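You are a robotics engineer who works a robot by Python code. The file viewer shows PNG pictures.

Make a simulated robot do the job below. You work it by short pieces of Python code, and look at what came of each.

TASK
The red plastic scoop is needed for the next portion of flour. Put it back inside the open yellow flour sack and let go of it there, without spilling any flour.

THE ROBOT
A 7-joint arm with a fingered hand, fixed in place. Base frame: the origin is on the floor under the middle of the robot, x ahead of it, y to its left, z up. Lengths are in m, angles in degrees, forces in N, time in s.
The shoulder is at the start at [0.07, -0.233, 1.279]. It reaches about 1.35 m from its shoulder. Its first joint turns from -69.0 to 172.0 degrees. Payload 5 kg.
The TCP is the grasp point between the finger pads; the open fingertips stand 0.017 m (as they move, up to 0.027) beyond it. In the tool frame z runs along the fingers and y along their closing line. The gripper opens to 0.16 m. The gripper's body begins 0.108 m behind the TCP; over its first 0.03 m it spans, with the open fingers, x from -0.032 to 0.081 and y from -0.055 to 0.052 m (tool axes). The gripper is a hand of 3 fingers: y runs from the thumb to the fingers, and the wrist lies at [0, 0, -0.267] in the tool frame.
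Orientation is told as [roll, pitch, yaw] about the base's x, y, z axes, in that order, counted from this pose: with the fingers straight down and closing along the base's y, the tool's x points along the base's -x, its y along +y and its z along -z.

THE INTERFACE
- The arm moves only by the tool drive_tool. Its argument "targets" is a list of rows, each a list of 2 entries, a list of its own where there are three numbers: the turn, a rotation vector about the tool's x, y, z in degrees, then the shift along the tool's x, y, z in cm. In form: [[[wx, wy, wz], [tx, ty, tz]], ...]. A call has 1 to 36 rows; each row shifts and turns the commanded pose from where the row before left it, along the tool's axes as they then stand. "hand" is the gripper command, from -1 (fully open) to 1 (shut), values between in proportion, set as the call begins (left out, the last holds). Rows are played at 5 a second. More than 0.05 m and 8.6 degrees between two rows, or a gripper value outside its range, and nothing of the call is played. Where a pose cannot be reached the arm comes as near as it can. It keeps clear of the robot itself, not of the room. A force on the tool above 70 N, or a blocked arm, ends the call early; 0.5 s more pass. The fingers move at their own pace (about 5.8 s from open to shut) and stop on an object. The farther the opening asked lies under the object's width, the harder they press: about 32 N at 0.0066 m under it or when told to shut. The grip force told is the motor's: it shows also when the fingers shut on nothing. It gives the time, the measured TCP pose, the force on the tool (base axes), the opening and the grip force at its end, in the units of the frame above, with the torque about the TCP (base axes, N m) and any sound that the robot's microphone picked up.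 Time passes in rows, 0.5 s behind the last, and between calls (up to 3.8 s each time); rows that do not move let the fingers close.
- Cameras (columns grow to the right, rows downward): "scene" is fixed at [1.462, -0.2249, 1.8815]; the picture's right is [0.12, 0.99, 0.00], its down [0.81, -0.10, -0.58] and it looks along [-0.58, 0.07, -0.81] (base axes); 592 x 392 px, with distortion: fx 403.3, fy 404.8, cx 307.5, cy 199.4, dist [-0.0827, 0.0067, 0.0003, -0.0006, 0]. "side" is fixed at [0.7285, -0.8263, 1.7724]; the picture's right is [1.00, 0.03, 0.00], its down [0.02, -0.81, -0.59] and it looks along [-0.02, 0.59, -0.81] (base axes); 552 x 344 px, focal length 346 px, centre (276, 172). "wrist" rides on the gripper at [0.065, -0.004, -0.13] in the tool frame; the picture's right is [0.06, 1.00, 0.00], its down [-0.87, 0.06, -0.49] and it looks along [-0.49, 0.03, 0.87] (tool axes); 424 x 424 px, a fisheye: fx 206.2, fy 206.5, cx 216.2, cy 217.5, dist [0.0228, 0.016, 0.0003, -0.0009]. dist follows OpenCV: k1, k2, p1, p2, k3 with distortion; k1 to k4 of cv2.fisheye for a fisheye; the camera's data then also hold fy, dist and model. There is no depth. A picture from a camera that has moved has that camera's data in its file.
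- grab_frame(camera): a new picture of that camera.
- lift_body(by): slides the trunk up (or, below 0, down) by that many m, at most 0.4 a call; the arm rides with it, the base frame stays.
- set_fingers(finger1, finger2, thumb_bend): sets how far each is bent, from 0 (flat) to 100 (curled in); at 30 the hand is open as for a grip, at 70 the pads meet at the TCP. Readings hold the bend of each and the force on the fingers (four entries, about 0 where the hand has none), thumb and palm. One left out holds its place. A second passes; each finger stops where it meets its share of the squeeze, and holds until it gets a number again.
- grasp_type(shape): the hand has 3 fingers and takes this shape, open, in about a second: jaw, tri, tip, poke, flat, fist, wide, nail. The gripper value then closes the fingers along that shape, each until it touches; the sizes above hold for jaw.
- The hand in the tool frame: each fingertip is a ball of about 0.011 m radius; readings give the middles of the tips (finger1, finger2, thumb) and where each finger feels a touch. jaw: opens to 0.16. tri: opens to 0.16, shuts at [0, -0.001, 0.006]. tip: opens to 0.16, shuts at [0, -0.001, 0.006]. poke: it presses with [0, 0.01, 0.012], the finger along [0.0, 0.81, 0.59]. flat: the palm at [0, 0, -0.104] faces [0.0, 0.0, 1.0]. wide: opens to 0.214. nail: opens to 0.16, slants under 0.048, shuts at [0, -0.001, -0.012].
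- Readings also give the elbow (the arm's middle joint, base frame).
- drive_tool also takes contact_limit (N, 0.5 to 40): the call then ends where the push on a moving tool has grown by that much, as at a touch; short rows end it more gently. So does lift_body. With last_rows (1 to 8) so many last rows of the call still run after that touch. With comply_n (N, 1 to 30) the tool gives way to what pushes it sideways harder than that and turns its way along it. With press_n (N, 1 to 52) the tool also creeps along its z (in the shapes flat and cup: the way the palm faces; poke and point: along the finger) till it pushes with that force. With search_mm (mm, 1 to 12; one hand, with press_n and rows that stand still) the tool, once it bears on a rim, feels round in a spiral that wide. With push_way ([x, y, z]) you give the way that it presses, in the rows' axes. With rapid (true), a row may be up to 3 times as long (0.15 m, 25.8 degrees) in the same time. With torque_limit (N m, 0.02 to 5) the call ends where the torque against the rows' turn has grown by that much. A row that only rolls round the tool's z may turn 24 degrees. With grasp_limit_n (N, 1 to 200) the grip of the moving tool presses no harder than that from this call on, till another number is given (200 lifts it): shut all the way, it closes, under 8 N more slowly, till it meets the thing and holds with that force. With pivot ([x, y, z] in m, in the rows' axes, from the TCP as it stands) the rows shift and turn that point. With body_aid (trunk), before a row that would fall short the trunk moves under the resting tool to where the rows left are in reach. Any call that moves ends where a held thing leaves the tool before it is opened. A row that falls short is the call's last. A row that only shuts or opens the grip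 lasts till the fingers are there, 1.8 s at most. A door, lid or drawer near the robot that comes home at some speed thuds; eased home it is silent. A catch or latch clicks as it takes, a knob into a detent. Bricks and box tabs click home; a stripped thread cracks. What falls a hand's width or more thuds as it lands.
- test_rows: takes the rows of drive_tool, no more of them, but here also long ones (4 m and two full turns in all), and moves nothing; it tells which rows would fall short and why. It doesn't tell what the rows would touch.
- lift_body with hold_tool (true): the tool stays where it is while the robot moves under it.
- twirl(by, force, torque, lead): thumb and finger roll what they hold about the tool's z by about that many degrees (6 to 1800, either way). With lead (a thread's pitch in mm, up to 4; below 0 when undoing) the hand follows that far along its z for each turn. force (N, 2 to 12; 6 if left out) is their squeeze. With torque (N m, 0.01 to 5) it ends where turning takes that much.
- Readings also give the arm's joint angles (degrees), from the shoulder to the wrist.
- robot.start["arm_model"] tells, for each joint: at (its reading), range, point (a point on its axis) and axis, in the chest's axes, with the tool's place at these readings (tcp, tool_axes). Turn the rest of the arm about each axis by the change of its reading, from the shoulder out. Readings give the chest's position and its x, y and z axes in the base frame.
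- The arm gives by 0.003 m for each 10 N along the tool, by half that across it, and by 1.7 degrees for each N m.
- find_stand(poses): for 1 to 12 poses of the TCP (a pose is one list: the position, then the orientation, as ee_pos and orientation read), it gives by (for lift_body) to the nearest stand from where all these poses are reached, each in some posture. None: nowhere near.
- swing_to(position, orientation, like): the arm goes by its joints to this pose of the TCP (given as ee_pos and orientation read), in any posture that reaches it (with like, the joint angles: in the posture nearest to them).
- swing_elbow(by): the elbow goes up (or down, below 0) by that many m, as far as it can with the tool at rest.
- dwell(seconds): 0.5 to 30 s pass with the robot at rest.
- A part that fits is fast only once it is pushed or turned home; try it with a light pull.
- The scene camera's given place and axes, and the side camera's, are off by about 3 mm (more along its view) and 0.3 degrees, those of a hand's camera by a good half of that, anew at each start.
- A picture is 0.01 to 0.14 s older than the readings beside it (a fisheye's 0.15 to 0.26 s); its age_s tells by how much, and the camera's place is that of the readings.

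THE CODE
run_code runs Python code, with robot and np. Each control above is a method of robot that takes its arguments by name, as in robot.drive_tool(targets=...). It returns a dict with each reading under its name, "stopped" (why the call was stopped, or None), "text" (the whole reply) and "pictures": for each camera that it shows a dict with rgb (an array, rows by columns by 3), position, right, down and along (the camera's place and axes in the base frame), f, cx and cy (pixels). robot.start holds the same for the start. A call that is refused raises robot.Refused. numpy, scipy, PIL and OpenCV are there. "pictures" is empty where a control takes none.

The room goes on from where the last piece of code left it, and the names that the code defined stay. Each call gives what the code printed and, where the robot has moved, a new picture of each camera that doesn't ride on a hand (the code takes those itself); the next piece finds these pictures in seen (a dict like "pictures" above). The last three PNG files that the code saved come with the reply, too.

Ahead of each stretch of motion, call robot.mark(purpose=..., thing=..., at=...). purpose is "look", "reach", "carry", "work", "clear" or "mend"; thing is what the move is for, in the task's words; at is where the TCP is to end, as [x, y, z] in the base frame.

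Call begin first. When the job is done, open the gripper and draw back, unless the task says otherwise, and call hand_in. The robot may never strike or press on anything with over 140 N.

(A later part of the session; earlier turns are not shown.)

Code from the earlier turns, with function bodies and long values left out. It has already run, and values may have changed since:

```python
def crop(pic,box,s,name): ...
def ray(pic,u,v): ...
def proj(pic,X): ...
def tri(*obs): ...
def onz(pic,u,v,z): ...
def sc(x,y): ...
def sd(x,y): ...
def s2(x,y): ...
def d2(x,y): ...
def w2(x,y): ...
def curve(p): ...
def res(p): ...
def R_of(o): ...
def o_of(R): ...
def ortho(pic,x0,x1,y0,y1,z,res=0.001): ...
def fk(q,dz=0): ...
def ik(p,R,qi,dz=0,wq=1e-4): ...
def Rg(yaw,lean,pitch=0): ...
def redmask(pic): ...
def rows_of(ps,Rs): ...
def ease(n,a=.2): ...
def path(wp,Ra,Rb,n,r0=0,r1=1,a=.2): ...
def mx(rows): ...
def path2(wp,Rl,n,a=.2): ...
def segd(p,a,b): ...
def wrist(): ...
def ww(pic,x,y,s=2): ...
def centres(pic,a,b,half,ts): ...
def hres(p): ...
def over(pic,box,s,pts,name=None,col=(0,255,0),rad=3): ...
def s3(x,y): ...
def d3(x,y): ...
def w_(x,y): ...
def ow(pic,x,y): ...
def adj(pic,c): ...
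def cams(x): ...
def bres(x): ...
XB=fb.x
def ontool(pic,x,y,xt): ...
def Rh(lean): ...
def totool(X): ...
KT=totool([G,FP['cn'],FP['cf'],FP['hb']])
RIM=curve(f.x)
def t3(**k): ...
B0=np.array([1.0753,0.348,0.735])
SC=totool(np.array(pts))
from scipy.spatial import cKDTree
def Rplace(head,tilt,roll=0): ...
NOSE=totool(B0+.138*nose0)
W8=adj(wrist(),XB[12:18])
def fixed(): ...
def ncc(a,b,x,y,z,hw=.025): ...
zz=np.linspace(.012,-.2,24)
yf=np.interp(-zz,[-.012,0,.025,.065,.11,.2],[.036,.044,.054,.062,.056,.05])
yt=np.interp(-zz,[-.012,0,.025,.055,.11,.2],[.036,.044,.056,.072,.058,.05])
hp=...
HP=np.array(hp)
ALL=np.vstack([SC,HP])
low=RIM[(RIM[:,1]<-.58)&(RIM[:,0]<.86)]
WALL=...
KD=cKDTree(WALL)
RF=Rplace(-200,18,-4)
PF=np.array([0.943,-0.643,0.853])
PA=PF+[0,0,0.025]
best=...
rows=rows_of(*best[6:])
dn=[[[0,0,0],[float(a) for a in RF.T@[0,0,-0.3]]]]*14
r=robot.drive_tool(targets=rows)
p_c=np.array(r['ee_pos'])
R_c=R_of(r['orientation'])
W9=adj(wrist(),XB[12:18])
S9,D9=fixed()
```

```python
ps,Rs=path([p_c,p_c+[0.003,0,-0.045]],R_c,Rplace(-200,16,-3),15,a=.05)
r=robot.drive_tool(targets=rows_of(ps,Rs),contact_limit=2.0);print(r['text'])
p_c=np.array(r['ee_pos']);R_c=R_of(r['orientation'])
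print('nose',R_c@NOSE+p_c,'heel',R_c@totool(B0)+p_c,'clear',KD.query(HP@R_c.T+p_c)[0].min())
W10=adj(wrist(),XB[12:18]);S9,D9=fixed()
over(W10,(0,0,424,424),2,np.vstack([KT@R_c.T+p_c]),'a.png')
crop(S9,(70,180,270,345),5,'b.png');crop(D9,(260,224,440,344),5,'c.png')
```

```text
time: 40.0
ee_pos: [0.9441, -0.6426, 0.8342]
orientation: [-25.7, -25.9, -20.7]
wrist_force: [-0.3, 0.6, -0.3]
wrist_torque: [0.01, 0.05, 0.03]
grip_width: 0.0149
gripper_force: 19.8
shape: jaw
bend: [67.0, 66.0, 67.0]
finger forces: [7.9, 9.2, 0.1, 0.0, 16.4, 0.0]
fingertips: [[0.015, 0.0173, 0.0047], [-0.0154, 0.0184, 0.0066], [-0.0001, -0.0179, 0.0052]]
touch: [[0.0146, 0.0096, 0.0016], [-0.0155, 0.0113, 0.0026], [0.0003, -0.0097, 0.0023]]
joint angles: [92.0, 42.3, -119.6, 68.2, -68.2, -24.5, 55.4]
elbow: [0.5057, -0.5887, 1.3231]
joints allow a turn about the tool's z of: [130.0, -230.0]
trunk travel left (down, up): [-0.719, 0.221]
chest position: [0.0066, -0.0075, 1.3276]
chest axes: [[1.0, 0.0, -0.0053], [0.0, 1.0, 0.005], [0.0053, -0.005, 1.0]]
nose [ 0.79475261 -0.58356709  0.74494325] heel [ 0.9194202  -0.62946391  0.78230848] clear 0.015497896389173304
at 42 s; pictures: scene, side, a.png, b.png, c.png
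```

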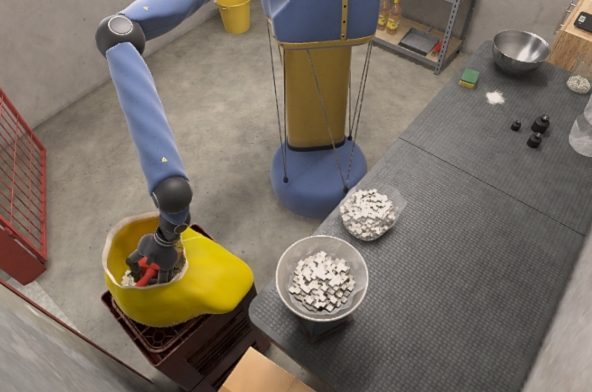

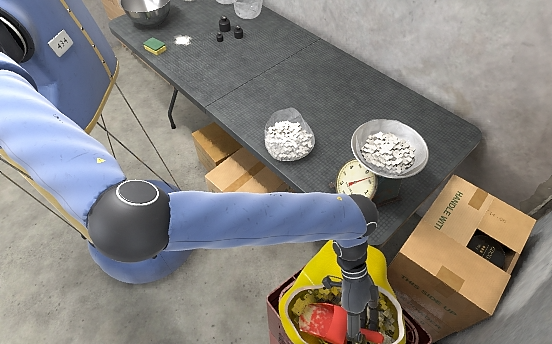

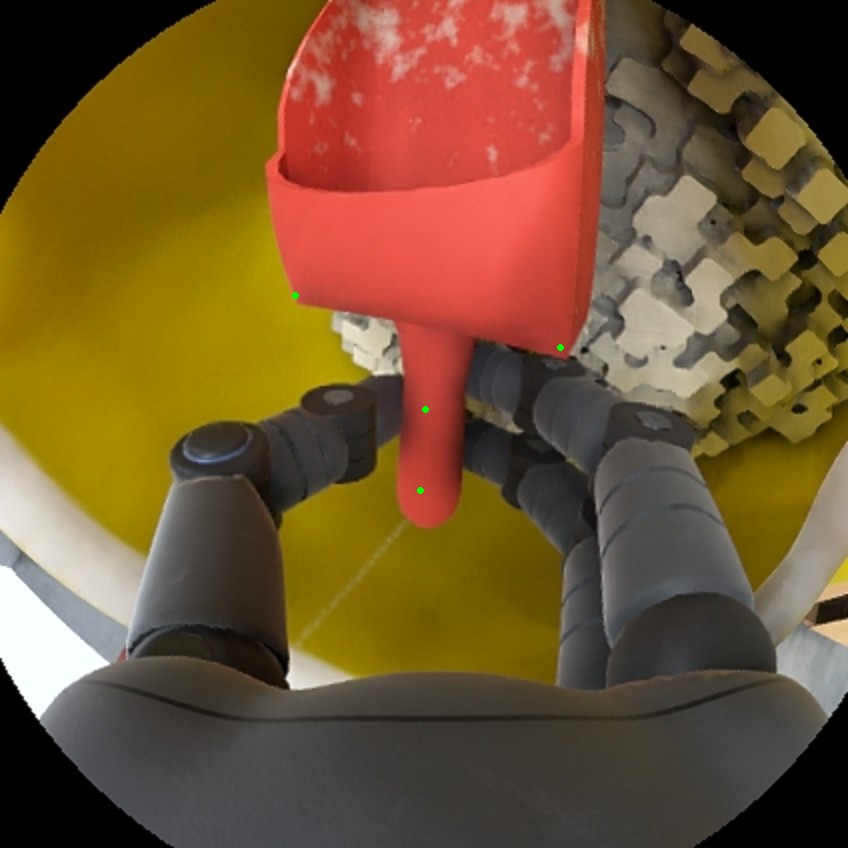

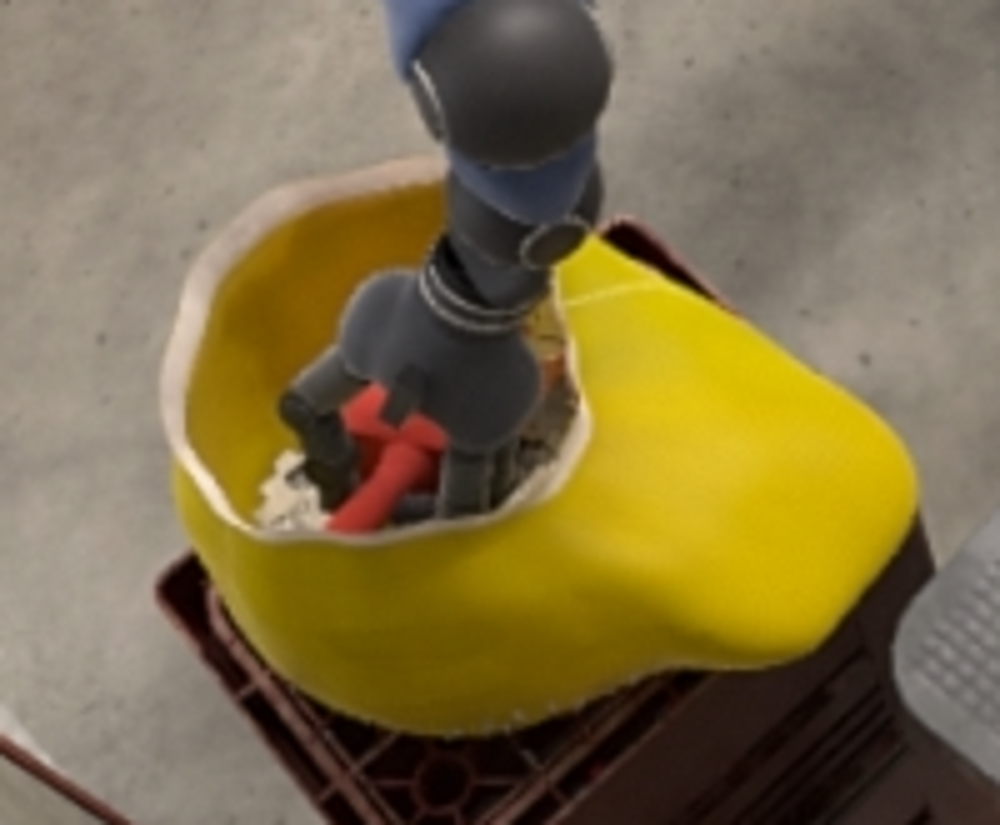

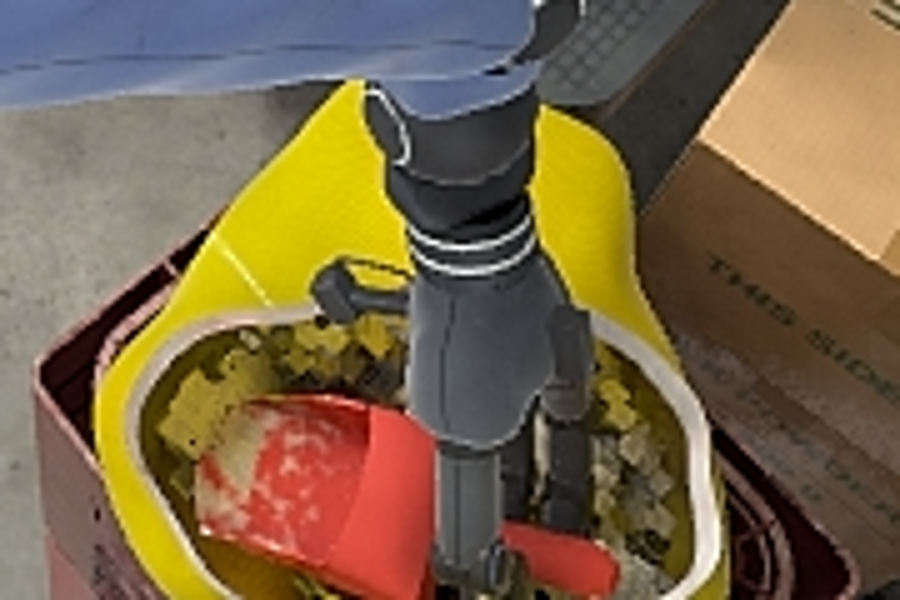

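```python
robot.mark(purpose="clear",thing="red plastic scoop",at=[0.86,-0.58,1.10])
r=robot.drive_tool(targets=[[[0,0,0],[0,0,0]]],hand=0.4);print(r['text'])
p_c=np.array(r['ee_pos']);R_c=R_of(r['orientation'])
W11=adj(wrist(),XB[12:18]);S9,D9=fixed()
over(W11,(0,0,424,424),2,np.vstack([KT@R_c.T+p_c]),'a.png')
crop(S9,(70,180,270,345),5,'b.png');crop(D9,(260,224,440,344),5,'c.png')
```

```text
time: 44.0
ee_pos: [0.944, -0.6428, 0.8343]
orientation: [-25.8, -26.0, -20.7]
wrist_force: [0.0, 0.7, 0.5]
mean force: [0.0, 0.02, -0.01]
wrist_torque: [0.03, -0.03, 0.04]
grip_width: 0.049
gripper_force: 0.0
shape: jaw
bend: [58.0, 58.0, 58.0]
finger forces: [0.0, 0.1, 0.1, 0.0, 0.1, 0.1]
fingertips: [[0.0156, 0.0343, 0.0055], [-0.015, 0.0342, 0.0067], [0.0001, -0.0358, 0.0035]]
joint angles: [92.0, 42.3, -119.6, 68.3, -68.1, -24.6, 55.5]
elbow: [0.5057, -0.5887, 1.3231]
joints allow a turn about the tool's z of: [130.0, -230.0]
trunk travel left (down, up): [-0.719, 0.221]
chest position: [0.0065, -0.0076, 1.3276]
chest axes: [[1.0, 0.0, -0.0052], [0.0, 1.0, 0.005], [0.0052, -0.005, 1.0]]
at 45 s; pictures: scene, side, a.png, b.png, c.png
```

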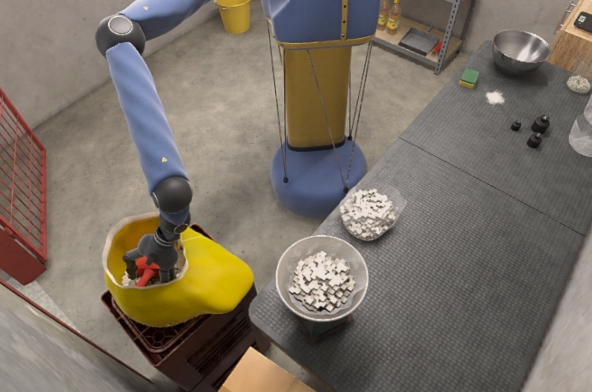

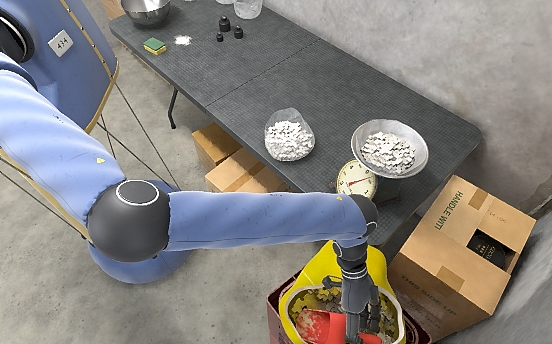

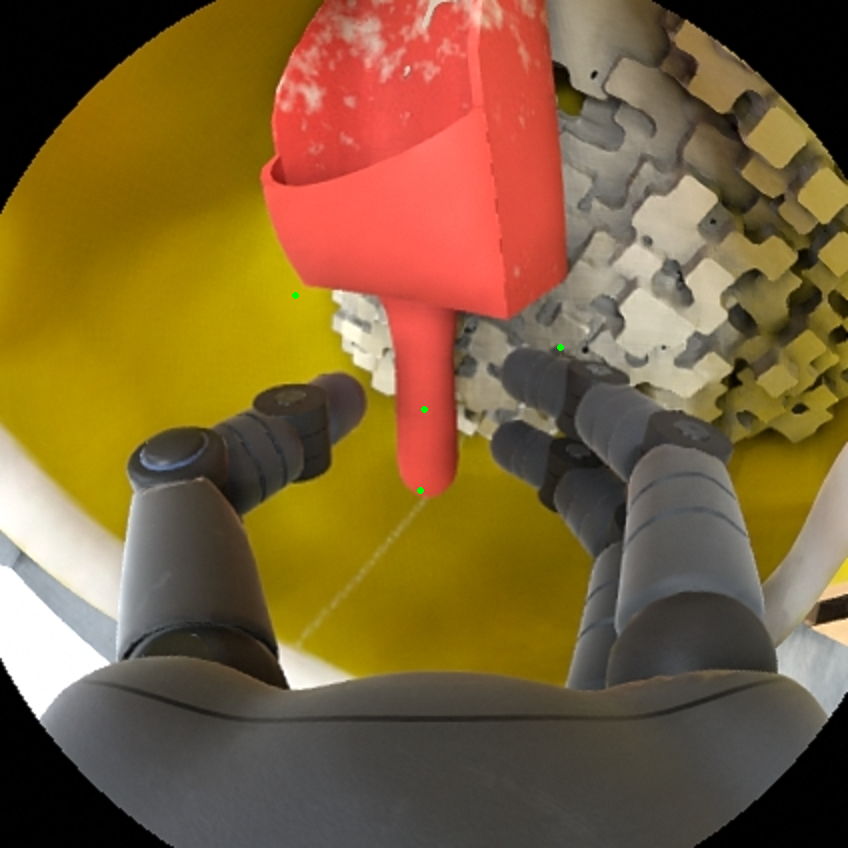

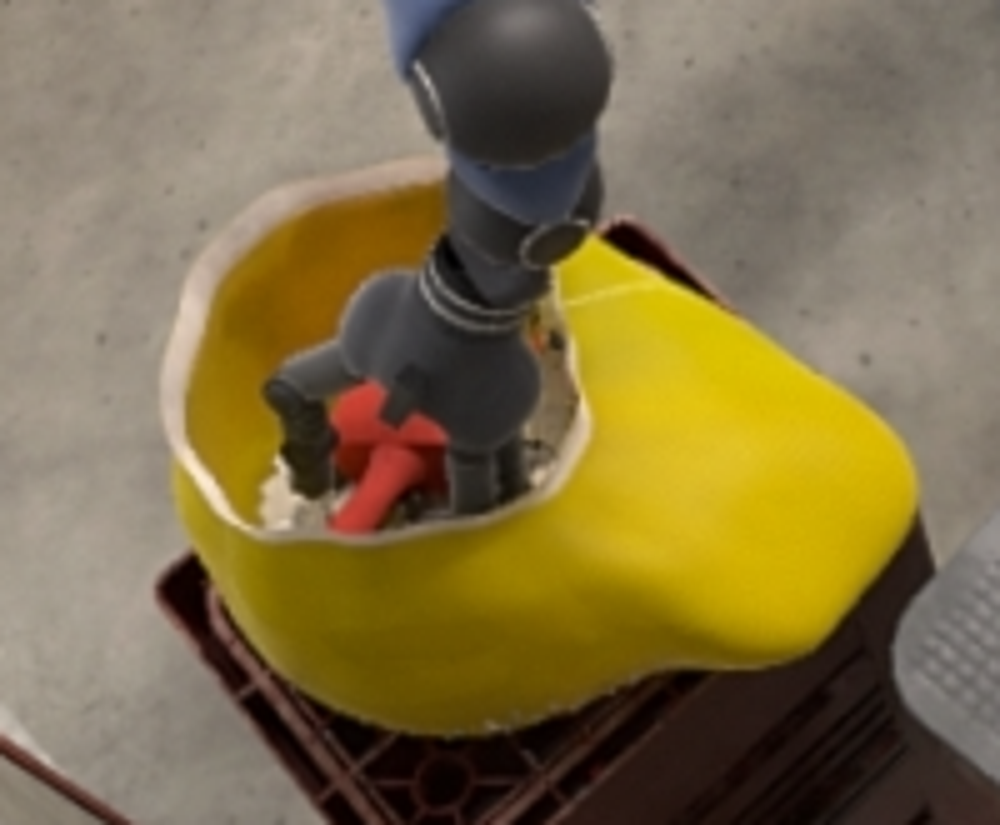

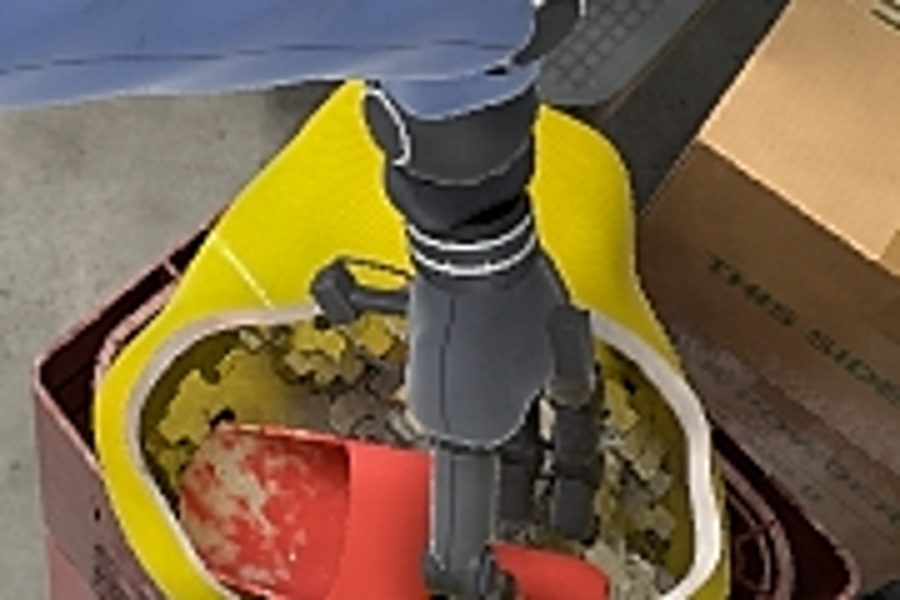

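```python
HO=HP.copy();m=(HO[:,2]>-.1)&(HO[:,0]<.04);HO[m,1]+=np.sign(HO[m,1])*.006
E1=np.array([0.905,-0.585,1.01]);E2=np.array([0.80,-0.52,1.14])
ps,Rs=path([p_c,p_c-0.025*R_c[:,2]+[0,-.002,.002],[0.925,-0.607,0.93],E1],R_c,R_c,10,a=.25)
c=[KD.query(HO@R.T+p)[0].min() for p,R in zip(ps,Rs)];print(np.round(c,3))
rows=rows_of(ps,Rs)
ps2,Rs2=path([E1,E2],R_c,R_c,12);rows2=rows_of(ps2,Rs2)
t=robot.test_rows(targets=rows+rows2)['text'];print(t)
if min(c)>.008 and t.startswith('every'):
    robot.mark(purpose="clear",thing="red plastic scoop",at=[float(a) for a in E2])
    r=robot.drive_tool(targets=rows);print(r['text'])
    W12=wrist();crop(W12,(0,0,424,424),2,'a.png')
    if r['stopped'] is None:
        r=robot.drive_tool(targets=rows2,hand=-1);print(r['text'])
    S9,D9=fixed()
    crop(S9,(70,180,270,345),5,'b.png');crop(D9,(260,224,440,344),5,'c.png')
```

```text
[0.01  0.01  0.009 0.012 0.02  0.029 0.04  0.055 0.075 0.088 0.092]
every row is in reach
fingertips at the last pose, as now bent (base frame): [[0.806, -0.492, 1.115], [0.831, -0.501, 1.128], [0.784, -0.55, 1.15]]
time: 47.1
ee_pos: [0.9064, -0.5862, 1.0101]
orientation: [-25.8, -26.0, -20.7]
wrist_force: [-0.2, -0.8, 0.4]
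wrist_torque: [0.03, 0.03, -0.02]
grip_width: 0.0489
gripper_force: 0.0
shape: jaw
bend: [58.0, 58.0, 58.0]
finger forces: [0.1, 0.0, 0.0, 0.0, 0.0, 0.1]
fingertips: [[0.0156, 0.0343, 0.0055], [-0.015, 0.0342, 0.0067], [0.0001, -0.0358, 0.0035]]
joint angles: [109.6, 43.2, -125.5, 84.1, -80.5, -18.4, 66.3]
elbow: [0.4837, -0.5979, 1.4521]
joints allow a turn about the tool's z of: [100.0, -240.0]
trunk travel left (down, up): [-0.719, 0.221]
chest position: [0.0067, -0.0061, 1.328]
chest axes: [[1.0, 0.0, -0.0051], [0.0, 1.0, 0.005], [0.0051, -0.005, 1.0]]
time: 49.8
ee_pos: [0.8018, -0.519, 1.137]
orientation: [-25.7, -26.0, -20.6]
wrist_force: [-0.4, 0.1, 0.0]
wrist_torque: [0.02, -0.02, 0.0]
grip_width: 0.1598
gripper_force: 0.0
shape: jaw
bend: [30.0, 30.0, 30.0]
finger forces: [0.1, 0.2, 0.0, 0.0, 0.0, 0.0]
fingertips: [[0.0157, 0.0911, 0.0056], [-0.0146, 0.0913, 0.0055], [-0.0003, -0.0919, 0.0051]]
joint angles: [130.6, 40.5, -138.5, 104.8, -83.7, -6.7, 80.5]
elbow: [0.4269, -0.5798, 1.5985]
joints allow a turn about the tool's z of: [90.0, -250.0]
trunk travel left (down, up): [-0.719, 0.221]
chest position: [0.0063, -0.0066, 1.3301]
chest axes: [[1.0, 0.0, -0.0044], [0.0, 1.0, 0.0047], [0.0044, -0.0047, 1.0]]
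at 50 s; pictures: scene, side, a.png, b.png, c.png
```

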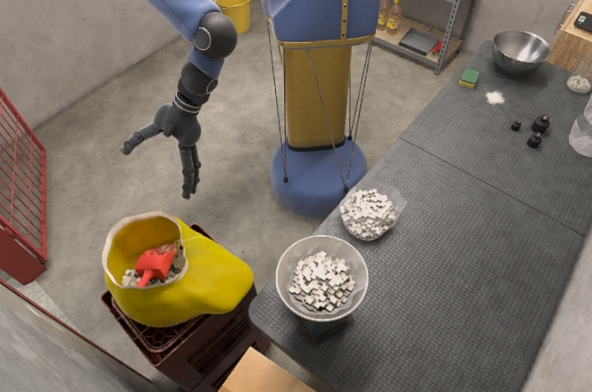

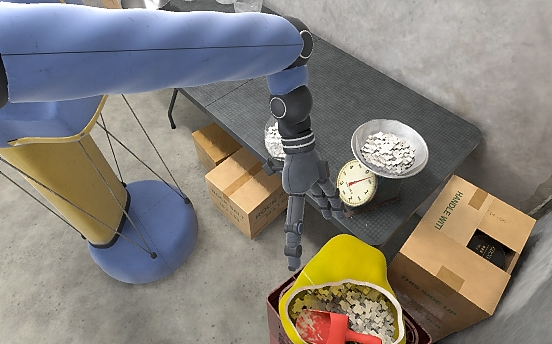

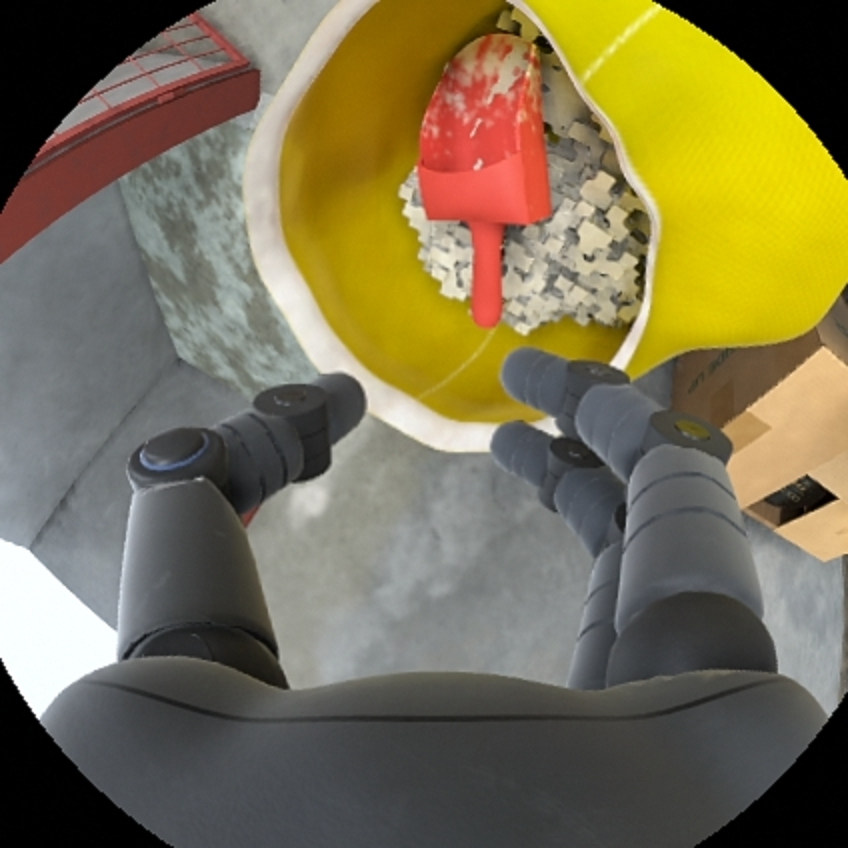

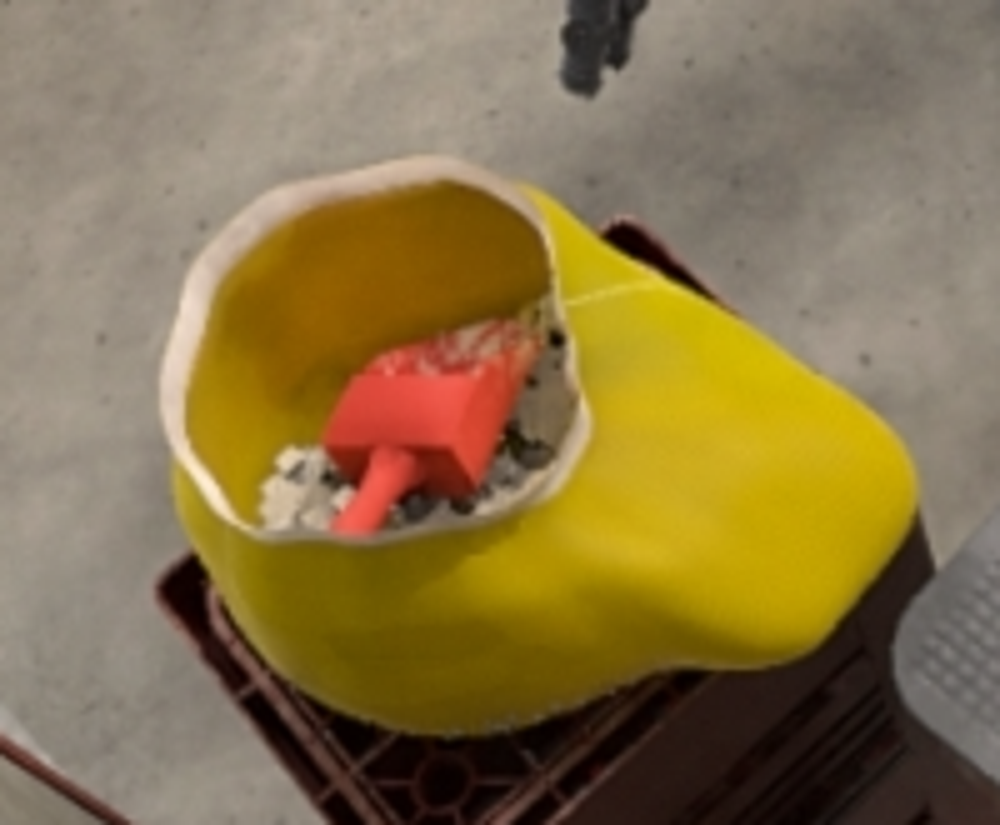

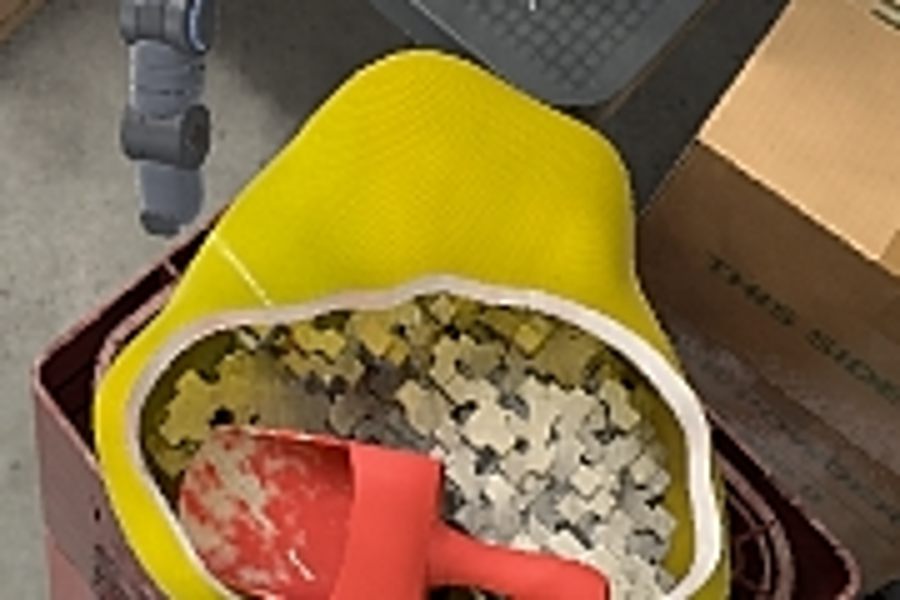

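Request:
hand_in()

```text
Handed in.
```

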